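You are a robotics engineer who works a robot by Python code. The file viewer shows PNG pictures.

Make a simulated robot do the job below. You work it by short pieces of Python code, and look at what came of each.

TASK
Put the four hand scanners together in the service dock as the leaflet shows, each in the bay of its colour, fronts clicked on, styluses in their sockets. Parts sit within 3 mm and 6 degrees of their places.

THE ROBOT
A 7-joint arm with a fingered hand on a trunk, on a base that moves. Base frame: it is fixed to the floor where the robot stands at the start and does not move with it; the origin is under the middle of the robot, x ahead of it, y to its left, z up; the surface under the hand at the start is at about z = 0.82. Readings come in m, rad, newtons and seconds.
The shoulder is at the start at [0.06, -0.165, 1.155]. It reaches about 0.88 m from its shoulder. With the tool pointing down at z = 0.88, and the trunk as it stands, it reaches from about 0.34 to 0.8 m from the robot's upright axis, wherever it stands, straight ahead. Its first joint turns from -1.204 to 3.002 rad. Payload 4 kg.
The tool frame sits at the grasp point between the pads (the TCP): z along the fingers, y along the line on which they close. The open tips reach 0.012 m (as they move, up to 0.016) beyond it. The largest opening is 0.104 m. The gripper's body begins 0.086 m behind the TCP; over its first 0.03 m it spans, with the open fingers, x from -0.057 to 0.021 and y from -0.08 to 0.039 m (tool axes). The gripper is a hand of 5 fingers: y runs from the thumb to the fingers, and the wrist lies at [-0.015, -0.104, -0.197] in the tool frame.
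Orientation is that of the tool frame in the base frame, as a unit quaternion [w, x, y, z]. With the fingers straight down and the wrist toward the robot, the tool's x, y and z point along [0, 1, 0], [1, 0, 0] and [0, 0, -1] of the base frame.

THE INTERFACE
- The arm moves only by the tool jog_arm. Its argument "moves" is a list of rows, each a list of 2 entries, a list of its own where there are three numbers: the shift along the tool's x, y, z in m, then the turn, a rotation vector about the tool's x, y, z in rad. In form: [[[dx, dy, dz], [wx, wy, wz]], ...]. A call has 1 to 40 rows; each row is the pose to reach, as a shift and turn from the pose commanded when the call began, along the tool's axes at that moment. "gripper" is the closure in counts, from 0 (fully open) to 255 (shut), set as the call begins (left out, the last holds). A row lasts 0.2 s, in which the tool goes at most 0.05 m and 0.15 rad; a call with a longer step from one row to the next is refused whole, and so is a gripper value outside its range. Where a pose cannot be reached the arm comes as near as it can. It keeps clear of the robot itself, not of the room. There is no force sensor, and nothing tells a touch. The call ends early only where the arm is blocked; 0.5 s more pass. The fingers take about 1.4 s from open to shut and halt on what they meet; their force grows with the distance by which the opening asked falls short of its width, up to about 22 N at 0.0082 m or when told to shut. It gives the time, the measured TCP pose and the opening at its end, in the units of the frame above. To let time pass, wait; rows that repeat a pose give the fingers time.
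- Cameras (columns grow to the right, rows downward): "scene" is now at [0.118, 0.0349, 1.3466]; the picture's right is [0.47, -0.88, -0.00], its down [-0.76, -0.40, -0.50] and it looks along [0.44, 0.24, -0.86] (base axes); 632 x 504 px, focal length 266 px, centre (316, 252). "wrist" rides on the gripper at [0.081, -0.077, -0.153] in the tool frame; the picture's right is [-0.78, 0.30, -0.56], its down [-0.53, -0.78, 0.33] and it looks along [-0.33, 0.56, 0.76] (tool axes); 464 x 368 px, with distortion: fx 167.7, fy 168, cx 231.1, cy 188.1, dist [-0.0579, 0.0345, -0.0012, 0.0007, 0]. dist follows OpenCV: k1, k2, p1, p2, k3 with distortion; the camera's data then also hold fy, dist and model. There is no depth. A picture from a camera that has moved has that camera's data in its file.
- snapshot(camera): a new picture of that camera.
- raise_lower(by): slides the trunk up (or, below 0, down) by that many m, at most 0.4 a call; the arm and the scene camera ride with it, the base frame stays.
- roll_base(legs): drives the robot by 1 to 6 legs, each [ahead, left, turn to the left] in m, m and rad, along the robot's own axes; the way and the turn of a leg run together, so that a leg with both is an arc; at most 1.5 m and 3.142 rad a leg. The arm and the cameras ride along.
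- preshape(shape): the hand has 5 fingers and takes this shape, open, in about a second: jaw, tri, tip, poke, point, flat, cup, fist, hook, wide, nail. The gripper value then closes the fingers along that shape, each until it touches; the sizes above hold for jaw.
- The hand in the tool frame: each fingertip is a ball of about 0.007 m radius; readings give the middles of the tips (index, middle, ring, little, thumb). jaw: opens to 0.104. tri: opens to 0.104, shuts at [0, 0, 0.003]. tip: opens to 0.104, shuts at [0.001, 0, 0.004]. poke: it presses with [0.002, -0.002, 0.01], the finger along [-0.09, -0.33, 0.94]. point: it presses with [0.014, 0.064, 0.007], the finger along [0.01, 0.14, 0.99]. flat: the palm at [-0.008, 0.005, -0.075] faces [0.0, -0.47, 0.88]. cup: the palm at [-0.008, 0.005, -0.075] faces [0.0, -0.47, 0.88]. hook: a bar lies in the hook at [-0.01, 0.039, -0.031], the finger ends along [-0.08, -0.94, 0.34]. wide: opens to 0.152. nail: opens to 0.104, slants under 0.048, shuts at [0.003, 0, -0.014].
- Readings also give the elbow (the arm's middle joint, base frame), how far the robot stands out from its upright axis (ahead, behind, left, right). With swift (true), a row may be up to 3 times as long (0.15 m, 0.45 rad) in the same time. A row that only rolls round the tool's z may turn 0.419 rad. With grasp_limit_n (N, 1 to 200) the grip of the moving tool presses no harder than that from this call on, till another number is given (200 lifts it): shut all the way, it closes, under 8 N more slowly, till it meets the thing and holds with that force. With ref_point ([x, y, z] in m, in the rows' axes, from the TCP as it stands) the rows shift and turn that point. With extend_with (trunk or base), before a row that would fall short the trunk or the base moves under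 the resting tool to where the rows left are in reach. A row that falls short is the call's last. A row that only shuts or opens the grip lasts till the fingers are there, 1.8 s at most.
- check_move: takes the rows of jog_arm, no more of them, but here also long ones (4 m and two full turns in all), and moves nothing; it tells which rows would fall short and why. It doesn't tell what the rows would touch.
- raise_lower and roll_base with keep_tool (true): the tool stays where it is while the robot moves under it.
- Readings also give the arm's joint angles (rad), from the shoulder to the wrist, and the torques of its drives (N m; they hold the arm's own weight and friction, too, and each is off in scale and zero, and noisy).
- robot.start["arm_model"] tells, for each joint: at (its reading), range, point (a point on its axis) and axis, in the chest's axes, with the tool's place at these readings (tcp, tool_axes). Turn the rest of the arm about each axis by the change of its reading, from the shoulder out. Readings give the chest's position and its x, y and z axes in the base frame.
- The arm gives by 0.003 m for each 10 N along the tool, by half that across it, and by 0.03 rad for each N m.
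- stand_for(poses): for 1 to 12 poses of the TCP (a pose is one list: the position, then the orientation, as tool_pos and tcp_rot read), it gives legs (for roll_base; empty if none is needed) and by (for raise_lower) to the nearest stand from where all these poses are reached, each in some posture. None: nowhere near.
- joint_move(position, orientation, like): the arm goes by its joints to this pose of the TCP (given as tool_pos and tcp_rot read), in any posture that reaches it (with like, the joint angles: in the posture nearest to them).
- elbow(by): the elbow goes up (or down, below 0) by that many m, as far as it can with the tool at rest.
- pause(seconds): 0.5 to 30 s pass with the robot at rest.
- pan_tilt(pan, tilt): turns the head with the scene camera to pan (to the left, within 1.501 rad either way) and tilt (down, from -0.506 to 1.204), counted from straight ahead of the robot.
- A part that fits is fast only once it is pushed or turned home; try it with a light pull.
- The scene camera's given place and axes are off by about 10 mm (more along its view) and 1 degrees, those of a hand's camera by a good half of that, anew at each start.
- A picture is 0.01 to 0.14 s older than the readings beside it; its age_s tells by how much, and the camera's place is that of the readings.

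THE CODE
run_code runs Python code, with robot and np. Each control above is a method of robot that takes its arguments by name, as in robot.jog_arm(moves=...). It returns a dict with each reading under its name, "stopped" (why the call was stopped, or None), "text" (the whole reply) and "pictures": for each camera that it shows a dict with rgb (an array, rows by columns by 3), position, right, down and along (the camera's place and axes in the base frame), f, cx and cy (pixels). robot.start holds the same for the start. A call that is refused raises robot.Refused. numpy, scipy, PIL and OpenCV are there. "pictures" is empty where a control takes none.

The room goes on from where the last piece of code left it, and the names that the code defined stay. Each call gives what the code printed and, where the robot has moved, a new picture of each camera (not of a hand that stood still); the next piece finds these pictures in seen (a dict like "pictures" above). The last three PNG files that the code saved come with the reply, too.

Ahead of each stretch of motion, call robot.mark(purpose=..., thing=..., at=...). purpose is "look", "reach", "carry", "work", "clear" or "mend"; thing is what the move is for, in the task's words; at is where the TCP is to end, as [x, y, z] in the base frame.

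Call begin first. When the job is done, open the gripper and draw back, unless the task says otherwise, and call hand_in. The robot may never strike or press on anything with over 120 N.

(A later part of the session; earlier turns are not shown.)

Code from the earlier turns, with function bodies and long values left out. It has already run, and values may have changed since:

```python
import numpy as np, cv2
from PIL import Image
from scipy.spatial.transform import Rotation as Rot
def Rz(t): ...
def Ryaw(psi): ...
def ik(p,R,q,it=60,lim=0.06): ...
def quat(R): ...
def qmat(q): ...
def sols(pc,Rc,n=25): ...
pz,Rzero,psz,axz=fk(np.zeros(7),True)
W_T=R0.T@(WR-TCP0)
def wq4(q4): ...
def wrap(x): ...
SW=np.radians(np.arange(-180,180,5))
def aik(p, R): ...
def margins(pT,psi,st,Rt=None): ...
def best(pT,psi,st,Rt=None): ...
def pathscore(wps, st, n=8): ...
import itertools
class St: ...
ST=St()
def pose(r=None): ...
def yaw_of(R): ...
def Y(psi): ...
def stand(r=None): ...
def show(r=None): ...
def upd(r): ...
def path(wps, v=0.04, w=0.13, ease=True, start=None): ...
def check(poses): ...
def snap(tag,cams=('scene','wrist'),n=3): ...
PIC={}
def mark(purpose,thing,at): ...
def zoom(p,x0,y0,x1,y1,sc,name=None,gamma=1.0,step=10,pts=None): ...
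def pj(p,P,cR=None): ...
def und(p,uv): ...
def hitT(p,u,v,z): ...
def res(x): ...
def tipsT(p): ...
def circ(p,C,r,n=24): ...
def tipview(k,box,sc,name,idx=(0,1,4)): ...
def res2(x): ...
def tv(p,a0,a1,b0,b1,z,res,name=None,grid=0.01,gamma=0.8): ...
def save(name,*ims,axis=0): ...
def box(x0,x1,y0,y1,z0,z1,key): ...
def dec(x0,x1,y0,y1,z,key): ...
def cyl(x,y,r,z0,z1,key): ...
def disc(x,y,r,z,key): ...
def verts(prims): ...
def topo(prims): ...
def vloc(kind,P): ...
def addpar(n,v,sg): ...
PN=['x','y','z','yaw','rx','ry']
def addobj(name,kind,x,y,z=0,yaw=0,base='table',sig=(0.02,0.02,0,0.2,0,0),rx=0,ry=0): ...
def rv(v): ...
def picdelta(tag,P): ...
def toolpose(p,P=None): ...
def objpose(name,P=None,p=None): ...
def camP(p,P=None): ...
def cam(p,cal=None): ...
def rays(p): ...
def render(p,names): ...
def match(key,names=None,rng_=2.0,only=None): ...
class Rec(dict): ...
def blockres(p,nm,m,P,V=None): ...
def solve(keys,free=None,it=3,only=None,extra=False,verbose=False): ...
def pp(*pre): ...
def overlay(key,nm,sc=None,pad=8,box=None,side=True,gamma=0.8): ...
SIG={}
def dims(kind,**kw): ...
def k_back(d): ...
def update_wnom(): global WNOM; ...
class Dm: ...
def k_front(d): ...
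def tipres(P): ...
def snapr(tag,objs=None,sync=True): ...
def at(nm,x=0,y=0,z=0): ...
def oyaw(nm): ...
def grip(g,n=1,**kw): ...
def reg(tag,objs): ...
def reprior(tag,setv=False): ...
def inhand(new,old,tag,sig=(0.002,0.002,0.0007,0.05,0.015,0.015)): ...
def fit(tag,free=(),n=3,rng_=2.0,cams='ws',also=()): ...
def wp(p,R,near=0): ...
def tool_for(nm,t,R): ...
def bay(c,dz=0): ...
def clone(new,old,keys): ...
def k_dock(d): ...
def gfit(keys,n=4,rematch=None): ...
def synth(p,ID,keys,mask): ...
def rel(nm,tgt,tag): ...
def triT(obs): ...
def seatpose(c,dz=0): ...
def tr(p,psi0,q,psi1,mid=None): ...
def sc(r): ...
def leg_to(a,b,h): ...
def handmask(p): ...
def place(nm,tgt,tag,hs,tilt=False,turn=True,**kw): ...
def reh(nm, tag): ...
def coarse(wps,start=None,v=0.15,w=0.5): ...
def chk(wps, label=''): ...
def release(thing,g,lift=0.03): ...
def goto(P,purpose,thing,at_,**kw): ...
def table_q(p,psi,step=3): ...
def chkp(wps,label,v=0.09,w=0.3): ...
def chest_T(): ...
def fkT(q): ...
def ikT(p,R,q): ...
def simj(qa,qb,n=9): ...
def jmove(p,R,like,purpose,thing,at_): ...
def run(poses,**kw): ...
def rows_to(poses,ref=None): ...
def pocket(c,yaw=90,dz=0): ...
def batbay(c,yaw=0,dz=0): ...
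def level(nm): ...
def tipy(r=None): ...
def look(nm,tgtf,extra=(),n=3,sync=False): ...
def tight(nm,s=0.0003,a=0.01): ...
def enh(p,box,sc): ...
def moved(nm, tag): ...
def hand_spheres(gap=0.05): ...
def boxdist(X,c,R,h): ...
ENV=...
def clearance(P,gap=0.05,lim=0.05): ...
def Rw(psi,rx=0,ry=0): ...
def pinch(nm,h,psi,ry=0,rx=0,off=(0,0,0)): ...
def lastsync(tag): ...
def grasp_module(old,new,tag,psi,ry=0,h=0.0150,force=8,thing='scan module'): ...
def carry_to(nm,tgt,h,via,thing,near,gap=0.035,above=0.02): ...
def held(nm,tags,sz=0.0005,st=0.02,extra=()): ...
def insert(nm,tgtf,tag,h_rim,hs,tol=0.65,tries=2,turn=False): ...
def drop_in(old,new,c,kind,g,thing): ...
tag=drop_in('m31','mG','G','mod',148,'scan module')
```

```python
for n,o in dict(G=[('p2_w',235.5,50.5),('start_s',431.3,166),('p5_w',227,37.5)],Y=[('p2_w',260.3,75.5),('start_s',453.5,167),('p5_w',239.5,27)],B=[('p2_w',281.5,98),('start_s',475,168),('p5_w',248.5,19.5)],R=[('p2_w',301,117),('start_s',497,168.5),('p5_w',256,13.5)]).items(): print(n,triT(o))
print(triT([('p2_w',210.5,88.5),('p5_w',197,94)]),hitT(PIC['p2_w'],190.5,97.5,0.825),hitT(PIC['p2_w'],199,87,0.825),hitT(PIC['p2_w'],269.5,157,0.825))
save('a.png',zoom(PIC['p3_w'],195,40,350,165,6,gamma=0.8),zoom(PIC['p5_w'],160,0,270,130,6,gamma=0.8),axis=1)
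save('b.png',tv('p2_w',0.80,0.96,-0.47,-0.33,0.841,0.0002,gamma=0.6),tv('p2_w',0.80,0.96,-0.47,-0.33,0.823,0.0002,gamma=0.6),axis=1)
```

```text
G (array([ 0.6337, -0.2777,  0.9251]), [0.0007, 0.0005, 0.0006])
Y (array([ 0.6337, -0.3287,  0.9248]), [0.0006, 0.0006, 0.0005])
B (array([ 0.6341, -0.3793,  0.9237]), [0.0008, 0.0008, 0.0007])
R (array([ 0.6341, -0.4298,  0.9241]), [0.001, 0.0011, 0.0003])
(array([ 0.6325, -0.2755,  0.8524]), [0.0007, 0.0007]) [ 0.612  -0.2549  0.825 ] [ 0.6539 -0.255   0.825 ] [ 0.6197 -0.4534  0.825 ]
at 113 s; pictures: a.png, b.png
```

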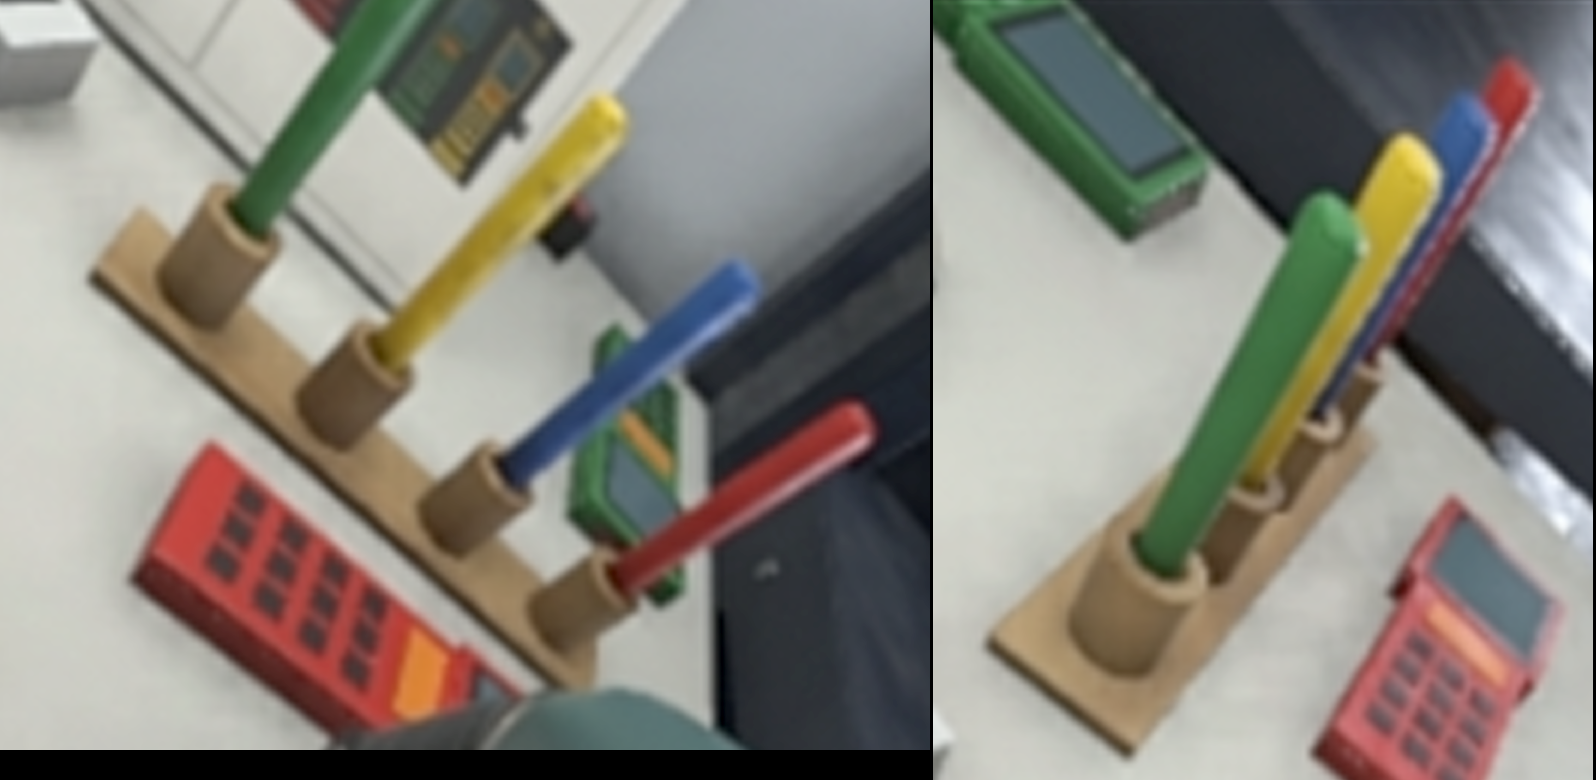

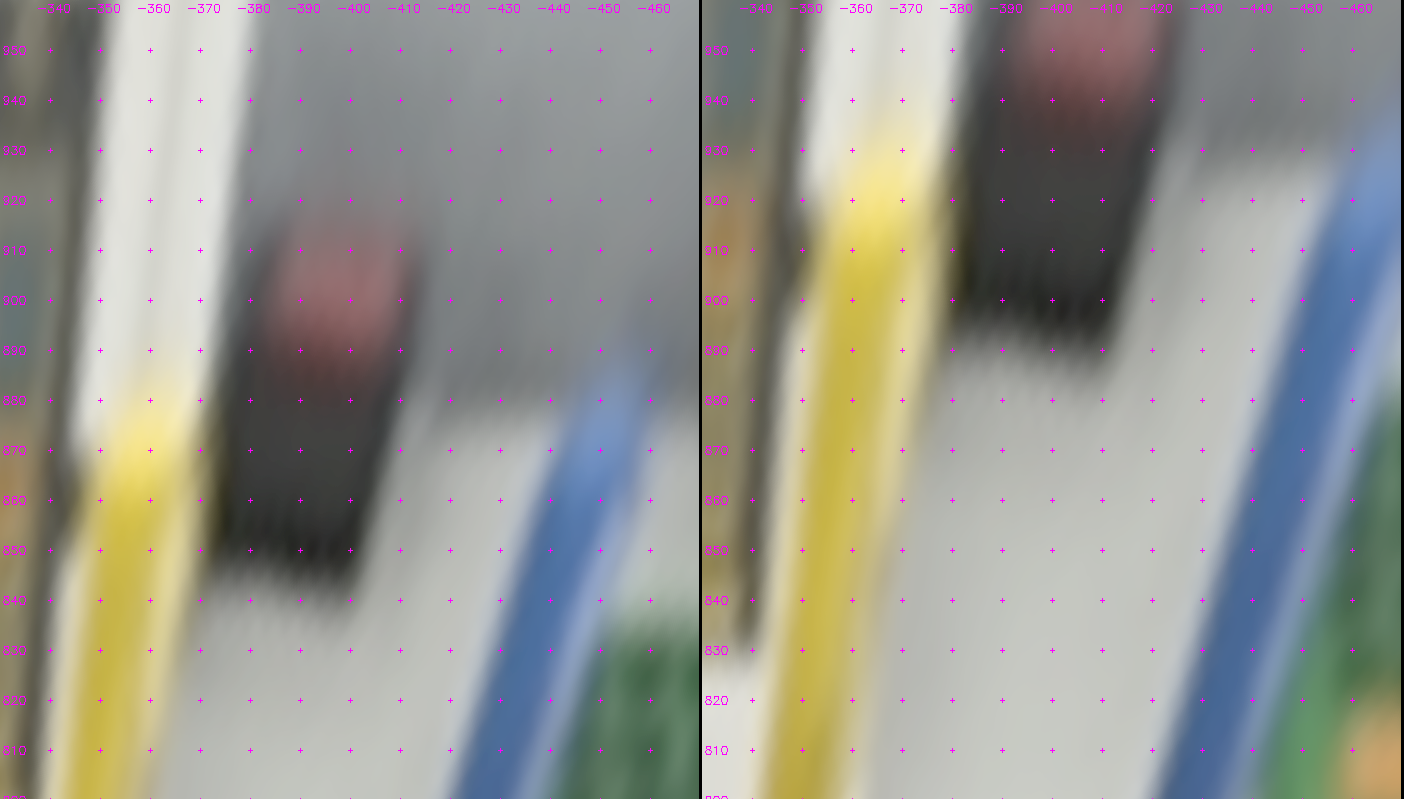

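```python
addobj('m40','mod',0.901,-0.397,0,80); 
def pathscore(wps,st,det=False):
    X=[np.array(list(x)+[0]*(6-len(x)),float) for x in wps]; pts=[]
    for A,Bq in zip(X[:-1],X[1:]):
        k=max(1,int(np.ceil(max(np.abs(Bq[3:]-A[3:]).max()/15,np.linalg.norm(Bq[:3]-A[:3])/0.06)))); pts+=[A+(Bq-A)*t for t in np.arange(k)/k]
    pts.append(X[-1]); V=None
    for P in pts:
        m,Q,E=margins(P[:3],P[3],st,Rw(*P[3:]))
        if m is None: return (-9,-9)
        if V is None: V=m.copy()
        else:
            Vn=np.full_like(V,-9)
            for sft in range(-3,4):
                ok=np.abs(np.roll(Qo,sft,0)-Q).max(-1)<1.2; Vn=np.maximum(Vn,np.where(ok,np.minimum(np.roll(V,sft,0),m),-9))
            V=Vn
        Qo=Q
    return tuple(V.max(0).round(2))
print('post',triT([('start_s',474,134.5),('p2_w',292.5,106)]),triT([('start_s',483,136),('p2_w',295,113)]))
for psi,ry in [(80,-20),(80,-30),(80,-40),(-10,20),(-10,30)]:
    print(psi,ry,end=' '); clearance([(pinch('m40',0.0145,psi,ry),Rw(psi,0,ry))],gap=0.05 if psi==80 else 0.036,lim=0.06)
G=pinch('m40',0.0145,80,-30)
JP=[(0.72,-0.40,0.97,80,0,-30),(0.86,-0.42,0.90,80,0,-30),(*G,80,0,-30)]
JQ=JP[::-1]+[(0.6,-0.2,0.97,88,0,-30),(0.553,-0.137,0.86,90,0,-30)]
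out=[]
for st in itertools.product([0.1,0.14,0.18],[-0.2,-0.1,0.0,0.1],[0,12,24,36],[1.12,1.22]):
    out.append((st,pathscore(JP,st),pathscore(JQ,st)))
for o in sorted(out,key=lambda o:-o[1][1])[:16]: print(o[0],[float(x) for x in o[1]],[float(x) for x in o[2]])
print()
for o in sorted(out,key=lambda o:-o[2][1])[:6]: print(o[0],[float(x) for x in o[1]],[float(x) for x in o[2]])
```

```text
post (array([ 0.9047, -0.5033,  0.8272]), [0.0042, 0.0042]) (array([ 0.909 , -0.5335,  0.8179]), [0.0003, 0.0003])
80 -20 clearance {'leaflet': (0.048, 0, [-0.02, -0.02, -0.1]), 'backwall': (-0.004, 0, [-0.04, 0.02, -0.04]), 'postR': (0.012, 0, [-0.01, -0.09, -0.18])}
80 -30 clearance {'leaflet': (0.036, 0, [-0.02, -0.02, -0.1]), 'support': (0.06, 0, [0.01, 0.05, -0.03]), 'backwall': (0.006, 0, [-0.04, 0.02, -0.04]), 'postR': (0.039, 0, [-0.01, -0.07, -0.16])}
80 -40 clearance {'leaflet': (0.027, 0, [-0.02, -0.01, -0.1]), 'support': (0.059, 0, [0.01, 0.05, -0.03]), 'backwall': (0.017, 0, [-0.04, 0.02, -0.04]), 'postR': (0.058, 0, [0.0, -0.04, -0.04]), 'styli': (0.059, 0, [0.08, -0.08, -0.16])}
-10 20 clearance {'leaflet': (-0.017, 0, [0.08, -0.08, -0.16]), 'backwall': (-0.012, 0, [0.01, 0.04, -0.03]), 'postR': (0.018, 0, [-0.02, 0.0, -0.09])}
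-10 30 clearance {'leaflet': (0.012, 0, [0.08, -0.08, -0.16]), 'backwall': (-0.011, 0, [0.01, 0.04, -0.03]), 'postR': (0.005, 0, [-0.02, 0.0, -0.09])}
(0.18, -0.1, 12, 1.22) [0.61, 0.61] [0.03, 0.03]
(0.14, -0.2, 12, 1.22) [0.57, 0.57] [0.09, 0.17]
(0.18, -0.2, 0, 1.22) [0.57, 0.57] [0.08, 0.15]
(0.14, -0.2, 12, 1.12) [0.59, 0.56] [-0.05, 0.09]
(0.18, -0.2, 0, 1.12) [0.55, 0.55] [-0.11, 0.08]
(0.14, -0.2, 0, 1.12) [0.54, 0.54] [-0.01, 0.21]
(0.14, -0.2, 24, 1.22) [0.54, 0.54] [0.06, 0.06]
(0.18, -0.1, 0, 1.12) [0.61, 0.51] [0.01, 0.01]
(0.14, -0.1, 12, 1.12) [0.52, 0.49] [0.02, 0.02]
(0.18, -0.2, 12, 1.22) [0.47, 0.47] [0.04, 0.04]
(0.1, -0.2, 12, 1.12) [0.45, 0.45] [-0.01, 0.21]
(0.1, -0.2, 24, 1.12) [0.45, 0.45] [-0.02, 0.1]
(0.14, -0.1, 24, 1.22) [0.45, 0.45] [0.07, 0.07]
(0.18, -0.2, 12, 1.12) [0.45, 0.45] [-9.0, -9.0]
(0.18, -0.1, 12, 1.12) [0.45, 0.45] [-9.0, -9.0]
(0.1, -0.2, 36, 1.22) [0.5, 0.44] [0.11, 0.11]

(0.14, -0.2, 0, 1.22) [0.29, 0.29] [0.11, 0.28]
(0.1, -0.2, 12, 1.12) [0.45, 0.45] [-0.01, 0.21]
(0.14, -0.2, 0, 1.12) [0.54, 0.54] [-0.01, 0.21]
(0.1, -0.2, 24, 1.22) [0.43, 0.43] [0.18, 0.19]
(0.14, -0.2, 12, 1.22) [0.57, 0.57] [0.09, 0.17]
(0.14, -0.1, 12, 1.22) [0.26, 0.26] [0.15, 0.15]
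at 113 s; pictures: none, as the robot has not moved
```

```python
save('a.png',zoom(PIC['p38_s'],400,0,632,330,4,gamma=0.45),zoom(PIC['p9_s'],440,0,632,380,3.5,gamma=0.45),axis=1)
save('b.png',zoom(PIC['p2_w'],240,0,464,260,3.5,gamma=0.45),zoom(PIC['p38_w'],280,60,464,300,3.8,gamma=0.45),axis=1)
def hp(p,s1=1.0,s2=6):
    g=p['rgb'].astype(np.float32).mean(2); return cv2.GaussianBlur(g,(0,0),s1)-cv2.GaussianBlur(g,(0,0),s2)
def sweep(k1,k2,b0,b1,z0,z1):
    A,B_=hp(PIC[k1]),hp(PIC[k2]); out=[]
    for a in np.arange(0.92,1.12,0.005):
        bb,zz=np.meshgrid(np.arange(b0,b1,0.003),np.arange(z0,z1,0.003)); X=np.stack([np.full_like(bb,a),bb,zz],-1); v=[];ok=True
        for k,I in ((k1,A),(k2,B_)):
            u=pj(PIC[k],X).astype(np.float32); x=cv2.remap(I,u[...,0],u[...,1],cv2.INTER_LINEAR,borderValue=99); v.append(x); ok=ok&(np.abs(x)<7)&(u[...,1]>6)
        out.append((round(float(np.corrcoef(v[0][ok],v[1][ok])[0,1]),2),round(a,3),int(ok.sum())))
    print(k1,k2,sorted(out)[::-1][:4])
sweep('p38_s','p9_s',0.12,0.42,0.95,1.2); sweep('p38_s','start_w',0.12,0.42,0.95,1.2); sweep('p38_s','p2_s',0.12,0.42,0.95,1.15)
```

```text
p38_s p9_s [(0.83, np.float64(0.94), 7892), (0.82, np.float64(0.945), 7842), (0.81, np.float64(0.935), 7939), (0.8, np.float64(0.95), 7794)]
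p38_s start_w [(0.85, np.float64(1.12), 1366), (0.85, np.float64(1.08), 1764), (0.85, np.float64(1.075), 1820), (0.85, np.float64(1.07), 1873)]
p38_s p2_s [(0.77, np.float64(0.94), 5656), (0.77, np.float64(0.935), 5709), (0.76, np.float64(0.945), 5614), (0.75, np.float64(0.93), 5753)]
at 113 s; pictures: a.png, b.png
```

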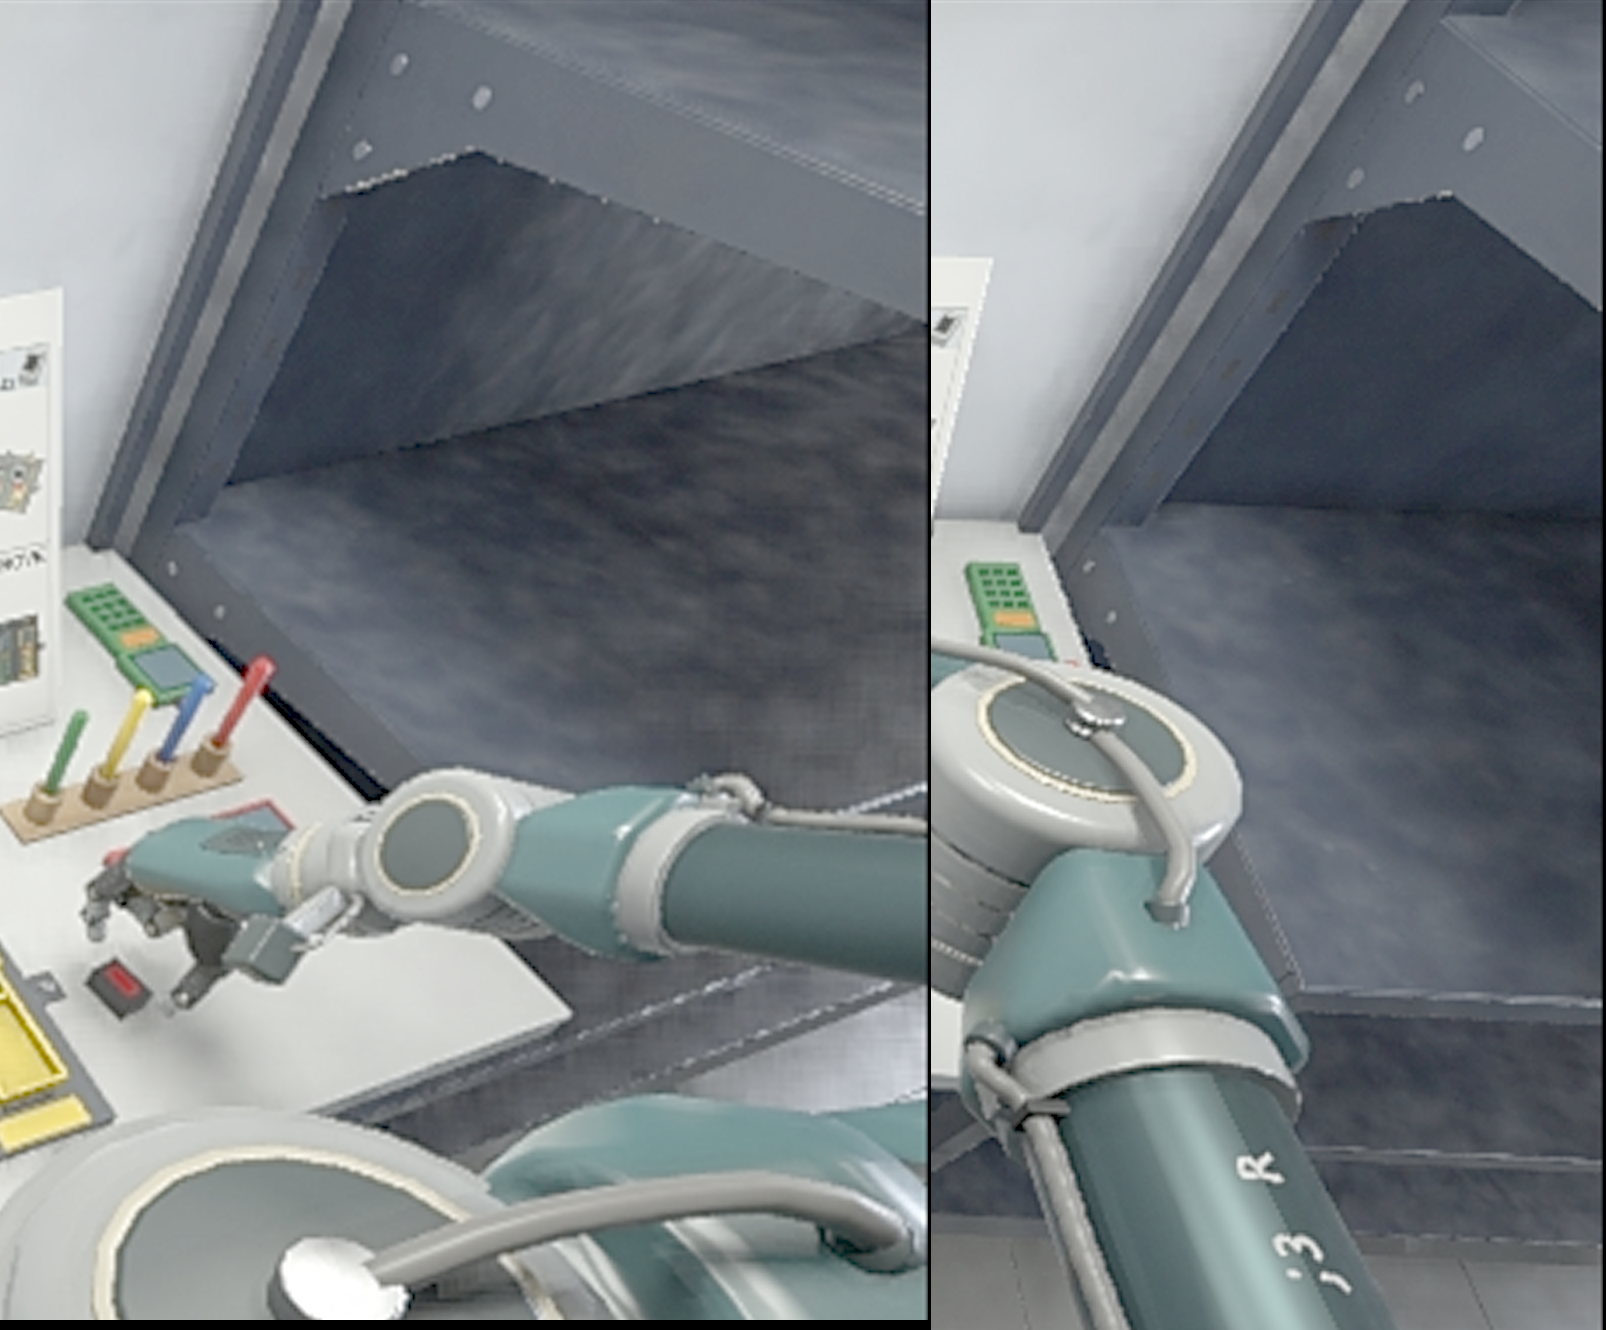

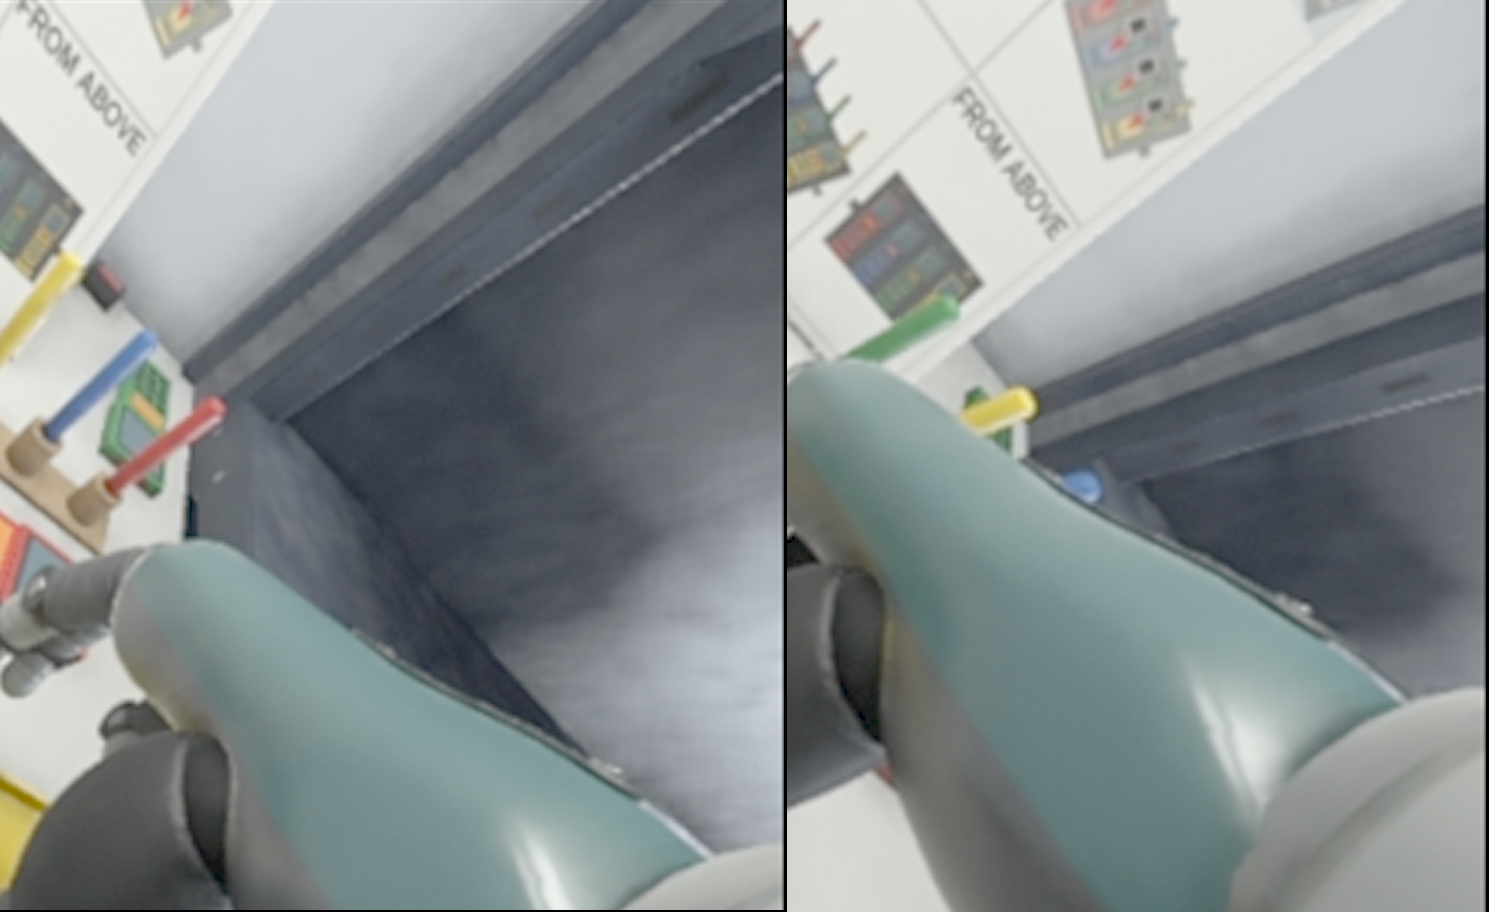

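```python
print('gusset',triT([('p38_s',519.5,37.5),('p9_s',588.3,55.4)]))
print('bolt',triT([('p38_s',520.5,24.5),('p9_s',595,39.5)]))
print('low bolt',triT([('p38_s',455,152.7),('p9_s',491.5,176)]))
print('low corner',triT([('p9_s',545.4,281),('start_s',565,266)]))
def hitb(k,u,v,b):
    p=PIC[k]; c,R=cam(p); d=R@und(p,np.array([u,v],float)); return c+d*(b-c[1])/d[1]
for b in (-0.59,):
    print([hitb('p38_s',u,v,b).round(3).tolist() for u,v in ((505,1),(631,52),(631,82),(519.5,37.5))])
```

```text
gusset (array([ 0.7672, -0.5498,  1.1728]), [0.0001, 0.0001])
bolt (array([ 0.7858, -0.5546,  1.1925]), [0.0003, 0.0003])
low bolt (array([ 0.7866, -0.5538,  0.8342]), [0.0003, 0.0003])
low corner (array([ 0.4429, -0.6029,  0.805 ]), [0.0031, 0.0031])
[[0.891, -0.59, 1.209], [0.552, -0.59, 1.209], [0.514, -0.59, 1.172], [0.798, -0.59, 1.159]]
at 113 s; pictures: none, as the robot has not moved
```

```python
def B_(lo,hi): lo=np.array(lo,float);hi=np.array(hi,float); return ((lo+hi)/2,np.eye(3),(hi-lo)/2)
ENV.update(backwall=B_((0.932,-0.53,0.8),(1.1,0.6,2)),postR=B_((0.903,-0.535,0.8),(0.94,-0.5,2)),upright=B_((0.87,-0.62,0),(0.95,-0.55,2)),shelfUp=B_((0.39,-1.5,1.168),(0.95,-0.55,1.235)),gusset=B_((0.78,-0.56,1.11),(0.9,-0.55,1.17)),shelfLo=B_((0.39,-1.5,0.78),(0.95,-0.55,0.885)),
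  styli=B_((0.627,-0.436,0.82),(0.641,-0.271,0.93)),fG=B_((0.706,-0.493,0.82),(0.856,-0.435,0.836)))
def armclear(P,st,dzs=(0.0,-0.08),lim=0.08):
    out={}; Rb=Rz(np.radians(st[2])); c=np.array([st[0],st[1],st[3]]); Sh=c+Rb@psz[1]; mm=9
    for i,(p,R) in enumerate(P):
        m,Q,E=margins(p,0,st,R)
        if m is None: print('row',i,'unreachable'); continue
        mm=min(mm,m[:,1].max()); W=p+R@W_T
        for dz in dzs:
            ii=np.nonzero(SW<0)[0]; j=ii[np.argmin(np.abs(E[ii,2]-dz)+0.02*np.abs(SW[ii]+1.6))]; El=c+Rb@E[j]
            s_=np.linspace(0,1,7)[:,None]; X=np.r_[Sh+(El-Sh)*s_,El+(W-El)*s_]; rad=np.r_[[0.062]*6,0.072,0.072,0.058,0.052,0.045,0.04,0.045,0.055]
            for n,(cc,Rr,h) in ENV.items():
                d=boxdist(X,cc,Rr,h)-rad; k=d.argmin()
                if d[k]<out.get(n,(lim,))[0]: out[n]=(round(float(d[k]),3),i,int(k),El.round(2).tolist())
    print('  arm',out,'margin',round(mm,2))
RY=-44; G=pinch('m40',0.0145,80,RY); print(G)
def m4way(p0): return [(0.76,-0.39,0.995,82,0,-25),(0.862,-0.425,0.945,80,0,RY),(0.893,-0.412,0.88,80,0,RY),(G[0],G[1],G[2]+0.018,80,0,RY)]
for st in [(0.19,0.03,24.25,1.22),(0.2,0.0,15,1.22),(0.17,-0.02,24.25,1.22)]:
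    p0=np.array([0.553,-0.049,0.98])+[st[0]-0.078,st[1]-0.206,0]
    P=path(m4way(p0)+[(*G,80,0,RY)],v=0.03,start=(p0,Y(88.5))); print(st,len(P)); clearance(P,0.05,0.06); armclear(P,st); print('  ',pathscore([(*p0,88)]+m4way(p0)+[(*G,80,0,RY)],st))
```

```text
[ 0.8988 -0.3966  0.8397]
(0.19, 0.03, 24.25, 1.22) 17
clearance {'styli': (0.048, 0, [0.0, -0.03, 0.0]), 'shelfUp': (-0.004, 8, [-0.01, -0.1, -0.2]), 'leaflet': (0.001, 9, [-0.01, 0.05, -0.03]), 'gusset': (0.016, 11, [-0.01, -0.1, -0.2]), 'backwall': (0.012, 16, [-0.01, 0.03, 0.0]), 'postR': (0.046, 12, [0.0, -0.03, 0.0]), 'fG': (0.016, 16, [0.0, -0.04, -0.03]), 'support': (0.059, 16, [0.01, 0.05, -0.03])}
  arm {'shelfUp': (-0.001, 8, 13, [0.38, -0.43, 1.22]), 'gusset': (0.019, 11, 13, [0.44, -0.41, 1.21]), 'upright': (0.078, 14, 13, [0.55, -0.34, 1.22]), 'leaflet': (0.077, 16, 13, [0.56, -0.33, 1.2]), 'styli': (0.07, 16, 12, [0.49, -0.37, 1.14]), 'shelfLo': (0.074, 16, 13, [0.56, -0.33, 1.2])} margin 0.4
   (np.float64(0.44), np.float64(0.44))
(0.2, 0.0, 15, 1.22) 16
clearance {'styli': (0.049, 12, [0.08, -0.08, -0.16]), 'shelfUp': (-0.003, 7, [-0.01, -0.1, -0.2]), 'leaflet': (0.001, 8, [-0.01, 0.05, -0.03]), 'gusset': (0.016, 10, [-0.01, -0.1, -0.2]), 'backwall': (0.012, 15, [-0.01, 0.03, 0.0]), 'postR': (0.046, 11, [0.0, -0.03, 0.0]), 'fG': (0.016, 15, [0.0, -0.04, -0.03]), 'support': (0.059, 15, [0.01, 0.05, -0.03])}
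  arm {'shelfUp': (-0.0, 7, 13, [0.37, -0.47, 1.14]), 'gusset': (0.019, 10, 13, [0.41, -0.46, 1.14]), 'upright': (0.078, 13, 13, [0.52, -0.41, 1.22]), 'leaflet': (0.077, 15, 13, [0.56, -0.36, 1.22]), 'styli': (0.071, 15, 12, [0.48, -0.42, 1.14]), 'shelfLo': (0.074, 15, 13, [0.56, -0.36, 1.22])} margin 0.55
   (np.float64(0.61), np.float64(0.55))
(0.17, -0.02, 24.25, 1.22) 16
clearance {'styli': (0.043, 0, [0.0, -0.03, 0.0]), 'shelfUp': (-0.003, 7, [-0.01, -0.1, -0.2]), 'leaflet': (0.0, 8, [-0.01, 0.05, -0.03]), 'gusset': (0.016, 10, [-0.01, -0.1, -0.2]), 'backwall': (0.012, 15, [-0.01, 0.03, 0.0]), 'postR': (0.046, 11, [0.0, -0.03, 0.0]), 'fG': (0.016, 15, [0.0, -0.04, -0.03]), 'support': (0.059, 15, [0.01, 0.05, -0.03])}
  arm {'shelfUp': (0.0, 7, 13, [0.37, -0.48, 1.22]), 'gusset': (0.019, 10, 13, [0.41, -0.46, 1.14]), 'upright': (0.078, 13, 13, [0.52, -0.4, 1.22]), 'leaflet': (0.077, 15, 13, [0.56, -0.36, 1.21]), 'styli': (0.07, 15, 12, [0.48, -0.42, 1.14]), 'shelfLo': (0.074, 15, 13, [0.56, -0.36, 1.21])} margin 0.44
   (np.float64(0.46), np.float64(0.46))
at 113 s; pictures: none, as the robot has not moved
```

```python
import inspect
for n,(c,Rb,h) in ENV.items(): print(n,np.round(c,3),np.round(h,3),np.degrees(Rot.from_matrix(Rb).as_rotvec()).round(1))
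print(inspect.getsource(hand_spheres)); print(W_T)
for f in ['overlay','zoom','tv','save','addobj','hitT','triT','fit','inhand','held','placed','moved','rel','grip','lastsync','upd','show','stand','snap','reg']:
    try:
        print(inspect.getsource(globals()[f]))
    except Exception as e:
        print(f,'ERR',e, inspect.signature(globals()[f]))
print(sorted(PIC.keys()))
```

```text
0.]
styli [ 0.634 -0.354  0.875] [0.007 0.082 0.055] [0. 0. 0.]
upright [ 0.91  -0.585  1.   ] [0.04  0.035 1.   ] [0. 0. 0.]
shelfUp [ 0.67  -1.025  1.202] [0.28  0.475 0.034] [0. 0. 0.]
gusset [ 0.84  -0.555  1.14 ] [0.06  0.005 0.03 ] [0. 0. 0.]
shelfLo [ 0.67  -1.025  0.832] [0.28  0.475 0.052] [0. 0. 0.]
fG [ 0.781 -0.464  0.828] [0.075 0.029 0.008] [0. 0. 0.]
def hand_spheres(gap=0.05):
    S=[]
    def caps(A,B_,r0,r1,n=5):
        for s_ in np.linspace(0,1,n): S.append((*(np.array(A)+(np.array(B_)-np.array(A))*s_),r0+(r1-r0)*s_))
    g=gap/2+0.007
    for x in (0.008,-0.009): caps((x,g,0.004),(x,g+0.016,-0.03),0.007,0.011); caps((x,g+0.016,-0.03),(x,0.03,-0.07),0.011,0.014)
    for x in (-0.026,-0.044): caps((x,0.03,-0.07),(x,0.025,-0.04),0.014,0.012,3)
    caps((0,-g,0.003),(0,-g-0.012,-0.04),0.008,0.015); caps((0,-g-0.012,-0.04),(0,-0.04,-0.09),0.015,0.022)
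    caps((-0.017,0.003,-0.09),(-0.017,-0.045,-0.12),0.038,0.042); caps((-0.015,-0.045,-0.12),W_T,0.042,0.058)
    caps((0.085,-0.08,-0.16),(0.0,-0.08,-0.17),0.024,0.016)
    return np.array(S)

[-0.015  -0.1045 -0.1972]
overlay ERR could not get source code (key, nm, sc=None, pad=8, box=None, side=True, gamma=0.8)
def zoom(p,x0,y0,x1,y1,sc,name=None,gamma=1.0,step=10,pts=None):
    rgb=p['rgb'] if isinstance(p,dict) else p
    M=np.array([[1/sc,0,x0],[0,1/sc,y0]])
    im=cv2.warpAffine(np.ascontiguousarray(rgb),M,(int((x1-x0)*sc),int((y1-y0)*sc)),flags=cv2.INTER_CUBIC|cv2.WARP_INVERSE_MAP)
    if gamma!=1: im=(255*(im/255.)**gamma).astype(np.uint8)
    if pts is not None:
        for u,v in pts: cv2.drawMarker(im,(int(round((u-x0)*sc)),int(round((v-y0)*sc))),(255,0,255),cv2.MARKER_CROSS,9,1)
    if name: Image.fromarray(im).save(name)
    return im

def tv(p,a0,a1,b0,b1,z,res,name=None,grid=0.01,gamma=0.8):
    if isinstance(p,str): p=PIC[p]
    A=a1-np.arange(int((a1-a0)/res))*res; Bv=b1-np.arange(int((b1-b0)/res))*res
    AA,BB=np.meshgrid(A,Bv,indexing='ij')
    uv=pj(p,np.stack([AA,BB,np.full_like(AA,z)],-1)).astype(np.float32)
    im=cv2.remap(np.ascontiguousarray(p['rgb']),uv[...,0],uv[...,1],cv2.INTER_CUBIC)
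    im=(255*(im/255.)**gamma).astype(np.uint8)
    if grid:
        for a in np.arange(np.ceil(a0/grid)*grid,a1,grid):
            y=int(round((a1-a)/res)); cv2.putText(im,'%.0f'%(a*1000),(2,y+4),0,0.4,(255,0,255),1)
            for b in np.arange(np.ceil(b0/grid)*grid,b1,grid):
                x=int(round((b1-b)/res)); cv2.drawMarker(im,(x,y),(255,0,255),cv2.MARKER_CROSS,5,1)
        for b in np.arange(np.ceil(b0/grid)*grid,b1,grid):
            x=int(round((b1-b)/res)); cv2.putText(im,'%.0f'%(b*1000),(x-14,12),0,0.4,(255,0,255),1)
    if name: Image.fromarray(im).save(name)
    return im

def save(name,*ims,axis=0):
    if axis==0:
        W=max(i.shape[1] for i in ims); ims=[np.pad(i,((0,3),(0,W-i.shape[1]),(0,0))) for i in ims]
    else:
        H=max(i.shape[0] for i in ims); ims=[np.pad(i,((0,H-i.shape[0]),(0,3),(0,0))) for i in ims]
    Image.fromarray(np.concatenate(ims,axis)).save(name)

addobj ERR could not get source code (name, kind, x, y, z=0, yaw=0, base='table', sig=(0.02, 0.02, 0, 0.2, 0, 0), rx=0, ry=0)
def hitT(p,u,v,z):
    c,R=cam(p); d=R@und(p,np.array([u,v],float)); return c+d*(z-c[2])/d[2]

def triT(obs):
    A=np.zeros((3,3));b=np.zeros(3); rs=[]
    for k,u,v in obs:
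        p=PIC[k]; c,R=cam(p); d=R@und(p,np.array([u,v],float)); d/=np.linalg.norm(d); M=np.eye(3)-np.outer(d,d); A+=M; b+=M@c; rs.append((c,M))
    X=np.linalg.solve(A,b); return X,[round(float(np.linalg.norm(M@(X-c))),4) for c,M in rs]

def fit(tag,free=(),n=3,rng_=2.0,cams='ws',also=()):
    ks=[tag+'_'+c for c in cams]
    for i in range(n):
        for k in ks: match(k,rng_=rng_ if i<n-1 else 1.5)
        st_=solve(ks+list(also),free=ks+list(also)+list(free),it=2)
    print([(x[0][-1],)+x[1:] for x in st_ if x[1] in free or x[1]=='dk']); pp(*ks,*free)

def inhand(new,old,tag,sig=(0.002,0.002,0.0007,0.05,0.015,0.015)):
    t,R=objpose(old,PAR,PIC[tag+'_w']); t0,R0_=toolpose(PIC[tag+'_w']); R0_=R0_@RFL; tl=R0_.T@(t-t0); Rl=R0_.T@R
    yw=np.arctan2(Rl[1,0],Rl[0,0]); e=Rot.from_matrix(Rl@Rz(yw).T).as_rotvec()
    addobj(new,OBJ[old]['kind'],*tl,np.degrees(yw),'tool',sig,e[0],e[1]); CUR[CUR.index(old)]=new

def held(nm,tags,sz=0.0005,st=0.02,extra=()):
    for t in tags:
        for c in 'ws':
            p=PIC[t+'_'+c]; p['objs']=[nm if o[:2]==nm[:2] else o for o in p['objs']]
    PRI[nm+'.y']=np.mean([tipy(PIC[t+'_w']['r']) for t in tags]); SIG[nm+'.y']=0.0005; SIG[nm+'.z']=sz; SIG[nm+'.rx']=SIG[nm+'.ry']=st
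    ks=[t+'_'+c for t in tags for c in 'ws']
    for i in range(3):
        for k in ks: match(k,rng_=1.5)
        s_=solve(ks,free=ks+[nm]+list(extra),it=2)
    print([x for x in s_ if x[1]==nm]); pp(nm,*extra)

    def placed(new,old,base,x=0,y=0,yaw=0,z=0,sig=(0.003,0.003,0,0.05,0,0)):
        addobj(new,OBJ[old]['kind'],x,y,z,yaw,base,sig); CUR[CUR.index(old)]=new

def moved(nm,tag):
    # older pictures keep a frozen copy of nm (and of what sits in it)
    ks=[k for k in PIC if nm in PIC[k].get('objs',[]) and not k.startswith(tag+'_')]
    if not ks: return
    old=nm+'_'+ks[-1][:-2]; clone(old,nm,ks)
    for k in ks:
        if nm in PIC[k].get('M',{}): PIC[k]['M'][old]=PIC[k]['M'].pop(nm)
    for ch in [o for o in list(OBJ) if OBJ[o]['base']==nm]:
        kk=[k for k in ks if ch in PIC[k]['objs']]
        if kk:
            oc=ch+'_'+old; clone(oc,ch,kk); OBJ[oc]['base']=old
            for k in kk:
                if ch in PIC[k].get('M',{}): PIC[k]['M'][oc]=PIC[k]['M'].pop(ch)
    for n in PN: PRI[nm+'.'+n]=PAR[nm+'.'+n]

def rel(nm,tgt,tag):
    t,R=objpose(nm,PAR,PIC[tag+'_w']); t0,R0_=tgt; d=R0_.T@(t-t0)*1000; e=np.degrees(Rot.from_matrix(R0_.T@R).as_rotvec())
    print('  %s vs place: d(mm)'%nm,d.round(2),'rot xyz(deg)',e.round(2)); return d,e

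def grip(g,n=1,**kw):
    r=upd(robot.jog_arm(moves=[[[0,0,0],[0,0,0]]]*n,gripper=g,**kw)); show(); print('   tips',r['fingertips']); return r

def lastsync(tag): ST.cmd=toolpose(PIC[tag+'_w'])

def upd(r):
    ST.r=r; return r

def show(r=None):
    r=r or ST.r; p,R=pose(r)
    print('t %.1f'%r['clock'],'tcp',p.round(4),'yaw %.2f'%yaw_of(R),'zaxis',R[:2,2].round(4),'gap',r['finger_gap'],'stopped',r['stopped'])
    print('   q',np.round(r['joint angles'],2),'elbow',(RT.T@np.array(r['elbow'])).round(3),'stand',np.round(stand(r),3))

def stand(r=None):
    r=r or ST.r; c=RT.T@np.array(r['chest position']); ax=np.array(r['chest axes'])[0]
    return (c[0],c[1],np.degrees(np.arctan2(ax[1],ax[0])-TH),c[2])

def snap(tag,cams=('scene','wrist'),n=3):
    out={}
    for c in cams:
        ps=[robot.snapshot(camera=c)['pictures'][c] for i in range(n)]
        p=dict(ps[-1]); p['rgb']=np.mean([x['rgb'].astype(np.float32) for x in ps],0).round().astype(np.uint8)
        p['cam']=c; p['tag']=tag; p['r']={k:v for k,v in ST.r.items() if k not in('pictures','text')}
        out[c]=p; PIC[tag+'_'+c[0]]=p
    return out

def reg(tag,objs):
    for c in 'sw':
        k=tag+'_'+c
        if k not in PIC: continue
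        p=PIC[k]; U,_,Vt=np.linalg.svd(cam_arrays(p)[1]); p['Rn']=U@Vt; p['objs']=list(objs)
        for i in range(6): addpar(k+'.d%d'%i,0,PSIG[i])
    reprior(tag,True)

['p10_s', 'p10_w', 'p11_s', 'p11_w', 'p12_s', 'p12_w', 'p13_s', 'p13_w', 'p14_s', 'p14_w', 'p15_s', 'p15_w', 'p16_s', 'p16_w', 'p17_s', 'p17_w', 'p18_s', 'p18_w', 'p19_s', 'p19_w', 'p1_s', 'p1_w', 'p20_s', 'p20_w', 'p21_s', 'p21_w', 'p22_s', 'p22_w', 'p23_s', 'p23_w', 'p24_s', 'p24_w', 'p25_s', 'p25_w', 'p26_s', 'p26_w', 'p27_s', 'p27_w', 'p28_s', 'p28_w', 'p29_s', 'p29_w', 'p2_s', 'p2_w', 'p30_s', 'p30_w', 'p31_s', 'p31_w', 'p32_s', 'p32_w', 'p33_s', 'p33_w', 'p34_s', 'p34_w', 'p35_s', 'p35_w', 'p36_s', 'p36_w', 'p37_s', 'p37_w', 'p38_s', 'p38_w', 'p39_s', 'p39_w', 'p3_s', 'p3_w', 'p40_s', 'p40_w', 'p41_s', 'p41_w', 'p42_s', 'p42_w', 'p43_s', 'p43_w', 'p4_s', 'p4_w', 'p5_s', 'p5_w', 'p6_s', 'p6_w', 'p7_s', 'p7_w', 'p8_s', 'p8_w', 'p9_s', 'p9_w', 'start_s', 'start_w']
at 113 s; pictures: none, as the robot has not moved
```

```python
for n,(c,Rb,h) in ENV.items(): print(n,np.round(c,3),np.round(h,3),np.degrees(Rot.from_matrix(Rb).as_rotvec()).round(1))
zoom(PIC['p43_s'],0,0,632,504,2,'a.png',gamma=0.8)
zoom(PIC['p43_w'],0,0,464,368,2.4,'b.png',gamma=0.8)
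```

```text
leaflet [ 0.801 -0.145  0.954] [0.151 0.212 0.003] [  0.  -60.8   0. ]
support [ 0.86  -0.145  0.9  ] [0.05 0.13 0.08] [0. 0. 0.]
backwall [1.016 0.035 1.4  ] [0.084 0.565 0.6  ] [0. 0. 0.]
leftwall [0.5  0.69 1.  ] [1.  0.1 1. ] [0. 0. 0.]
postR [ 0.922 -0.518  1.4  ] [0.018 0.018 0.6  ] [0. 0. 0.]
postL [0.925 0.505 1.2  ] [0.02 0.02 0.4 ] [0. 0. 0.]
styli [ 0.634 -0.354  0.875] [0.007 0.082 0.055] [0. 0. 0.]
upright [ 0.91  -0.585  1.   ] [0.04  0.035 1.   ] [0. 0. 0.]
shelfUp [ 0.67  -1.025  1.202] [0.28  0.475 0.034] [0. 0. 0.]
gusset [ 0.84  -0.555  1.14 ] [0.06  0.005 0.03 ] [0. 0. 0.]
shelfLo [ 0.67  -1.025  0.832] [0.28  0.475 0.052] [0. 0. 0.]
fG [ 0.781 -0.464  0.828] [0.075 0.029 0.008] [0. 0. 0.]
at 113 s; pictures: a.png, b.png
```

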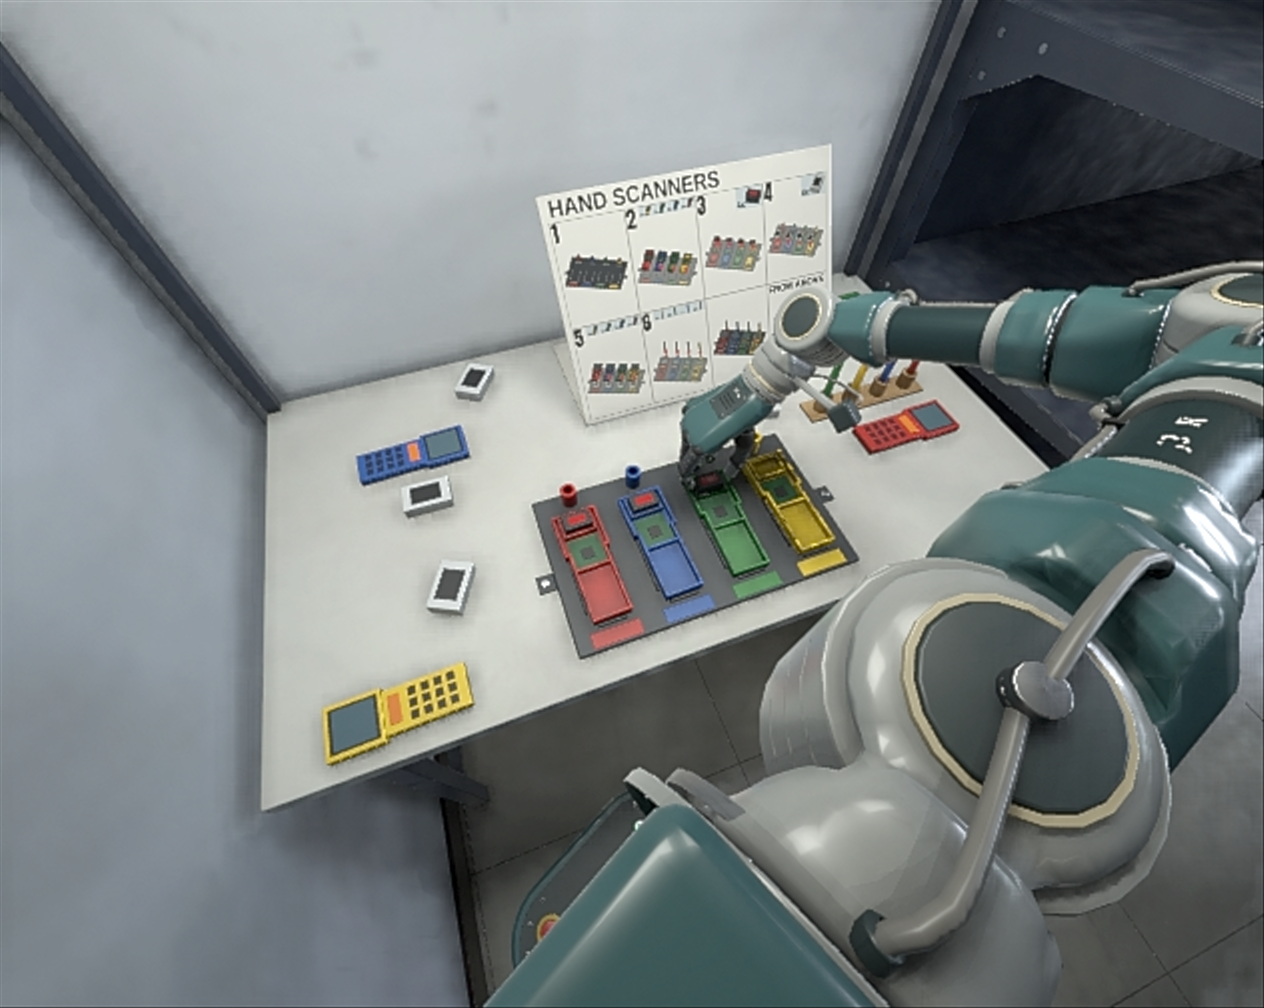

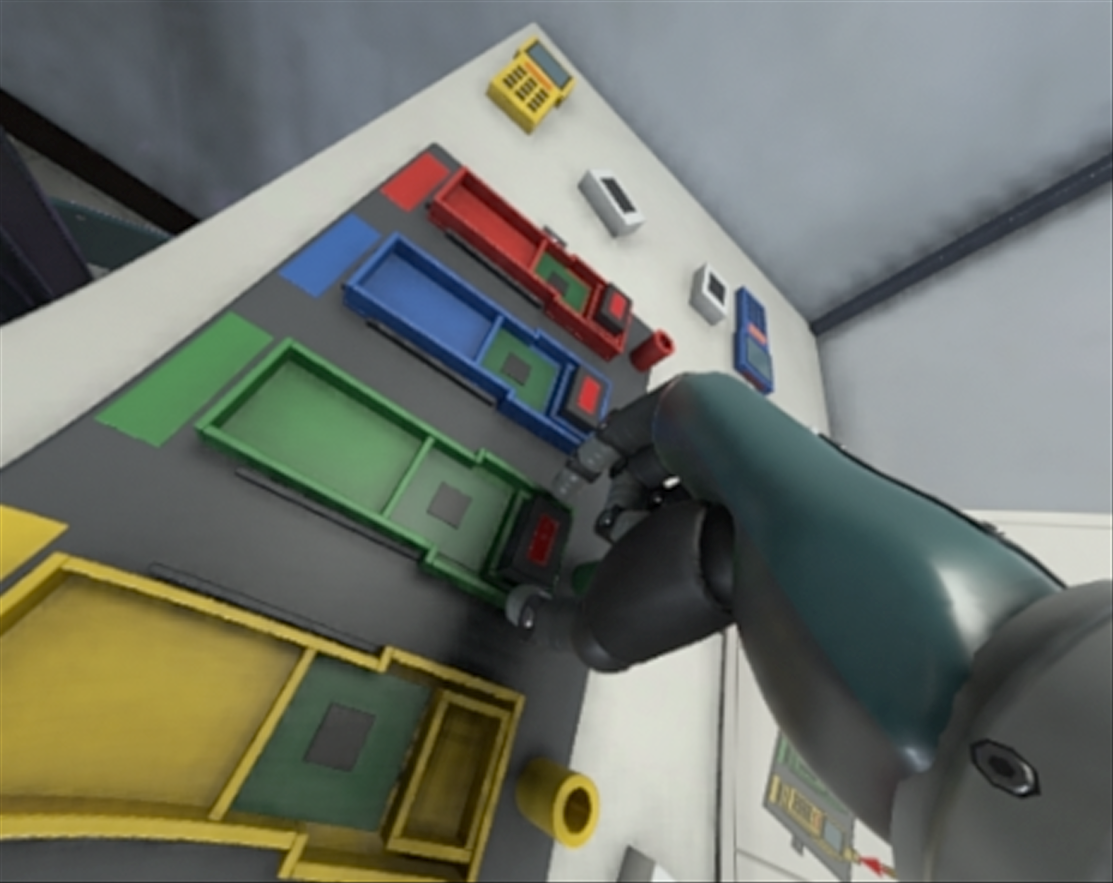

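```python
X=np.array([0.901,-0.397,0.835])
L=[]
for k,p in PIC.items():
    try:
        c,R=cam(p); d=R.T@(X-c)
        if d[2]<=0: continue
        uv=pj(p,X[None])[0]; H,W=p['rgb'].shape[:2]
        if 5<uv[0]<W-5 and 5<uv[1]<H-5: L.append((k,uv.round(0),round(np.linalg.norm(X-c),2)))
    except Exception as e: pass
print(L)
ims=[]
for k,uv,dd in L:
    im=zoom(PIC[k],uv[0]-30,uv[1]-30,uv[0]+30,uv[1]+30,2.5,gamma=0.8); cv2.putText(im,k,(2,12),0,0.45,(255,0,255),1); ims.append(im)
while len(ims)%9: ims.append(np.zeros_like(ims[0]))
Image.fromarray(np.concatenate([np.concatenate(ims[i:i+9],1) for i in range(0,len(ims),9)],0)).save('a.png')
```

```text
[('start_s', array([443., 131.]), np.float64(1.0)), ('start_w', array([254., 145.]), np.float64(0.97)), ('p1_s', array([443., 131.]), np.float64(1.0)), ('p1_w', array([287., 127.]), np.float64(0.7)), ('p2_s', array([442., 132.]), np.float64(1.0)), ('p2_w', array([270.,  81.]), np.float64(0.61)), ('p3_s', array([442., 132.]), np.float64(1.0)), ('p3_w', array([288.,  75.]), np.float64(0.58)), ('p4_s', array([442., 132.]), np.float64(1.0)), ('p4_w', array([288.,  75.]), np.float64(0.58)), ('p5_s', array([443., 131.]), np.float64(1.0)), ('p6_s', array([443., 131.]), np.float64(1.0)), ('p7_s', array([443., 132.]), np.float64(1.0)), ('p7_w', array([348., 218.]), np.float64(0.61)), ('p8_s', array([443., 132.]), np.float64(1.0)), ('p8_w', array([371., 215.]), np.float64(0.59)), ('p9_s', array([435., 150.]), np.float64(1.04)), ('p9_w', array([344., 219.]), np.float64(0.61)), ('p10_s', array([400., 144.]), np.float64(1.09)), ('p10_w', array([344., 221.]), np.float64(0.61)), ('p11_s', array([400., 144.]), np.float64(1.09)), ('p12_s', array([400., 144.]), np.float64(1.09)), ('p13_s', array([400., 144.]), np.float64(1.09)), ('p14_s',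 array([400., 144.]), np.float64(1.09)), ('p15_s', array([400., 144.]), np.float64(1.09)), ('p16_s', array([400., 144.]), np.float64(1.09)), ('p17_s', array([400., 145.]), np.float64(1.09)), ('p18_s', array([400., 143.]), np.float64(1.09)), ('p19_s', array([400., 143.]), np.float64(1.09)), ('p20_s', array([400., 144.]), np.float64(1.09)), ('p21_s', array([400., 144.]), np.float64(1.09)), ('p22_s', array([400., 144.]), np.float64(1.09)), ('p23_s', array([400., 144.]), np.float64(1.09)), ('p24_s', array([400., 144.]), np.float64(1.09)), ('p25_s', array([400., 144.]), np.float64(1.09)), ('p25_w', array([362., 194.]), np.float64(0.69)), ('p26_s', array([400., 144.]), np.float64(1.09)), ('p26_w', array([369., 192.]), np.float64(0.69)), ('p27_s', array([400., 144.]), np.float64(1.09)), ('p28_s', array([400., 144.]), np.float64(1.09)), ('p29_s', array([400., 144.]), np.float64(1.09)), ('p30_s', array([400., 144.]), np.float64(1.09)), ('p31_s', array([401., 143.]), np.float64(1.09)), ('p31_w', array([334., 204.]), np.float64(0.66)), ('p32_s', array([401., 143.]), np.float64(1.09)), ('p32_w', array([339., 199.]), np.float64(0.65)), ('p33_s', array([400., 143.]), np.float64(1.09)), ('p34_s', array([400., 143.]), np.float64(1.09)), ('p35_s', array([400., 143.]), np.float64(1.09)), ('p36_s', array([400., 143.]), np.float64(1.09)), ('p37_s', array([400., 143.]), np.float64(1.09)), ('p38_s', array([400., 143.]), np.float64(1.09)), ('p38_w', array([323., 142.]), np.float64(0.58)), ('p39_s', array([400., 143.]), np.float64(1.09)), ('p39_w', array([328., 139.]), np.float64(0.58)), ('p40_s', array([400., 143.]), np.float64(1.09)), ('p41_s', array([400., 143.]), np.float64(1.09)), ('p42_s', array([400., 143.]), np.float64(1.09)), ('p43_s', array([400., 143.]), np.float64(1.09))]
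at 113 s; pictures: a.png
```

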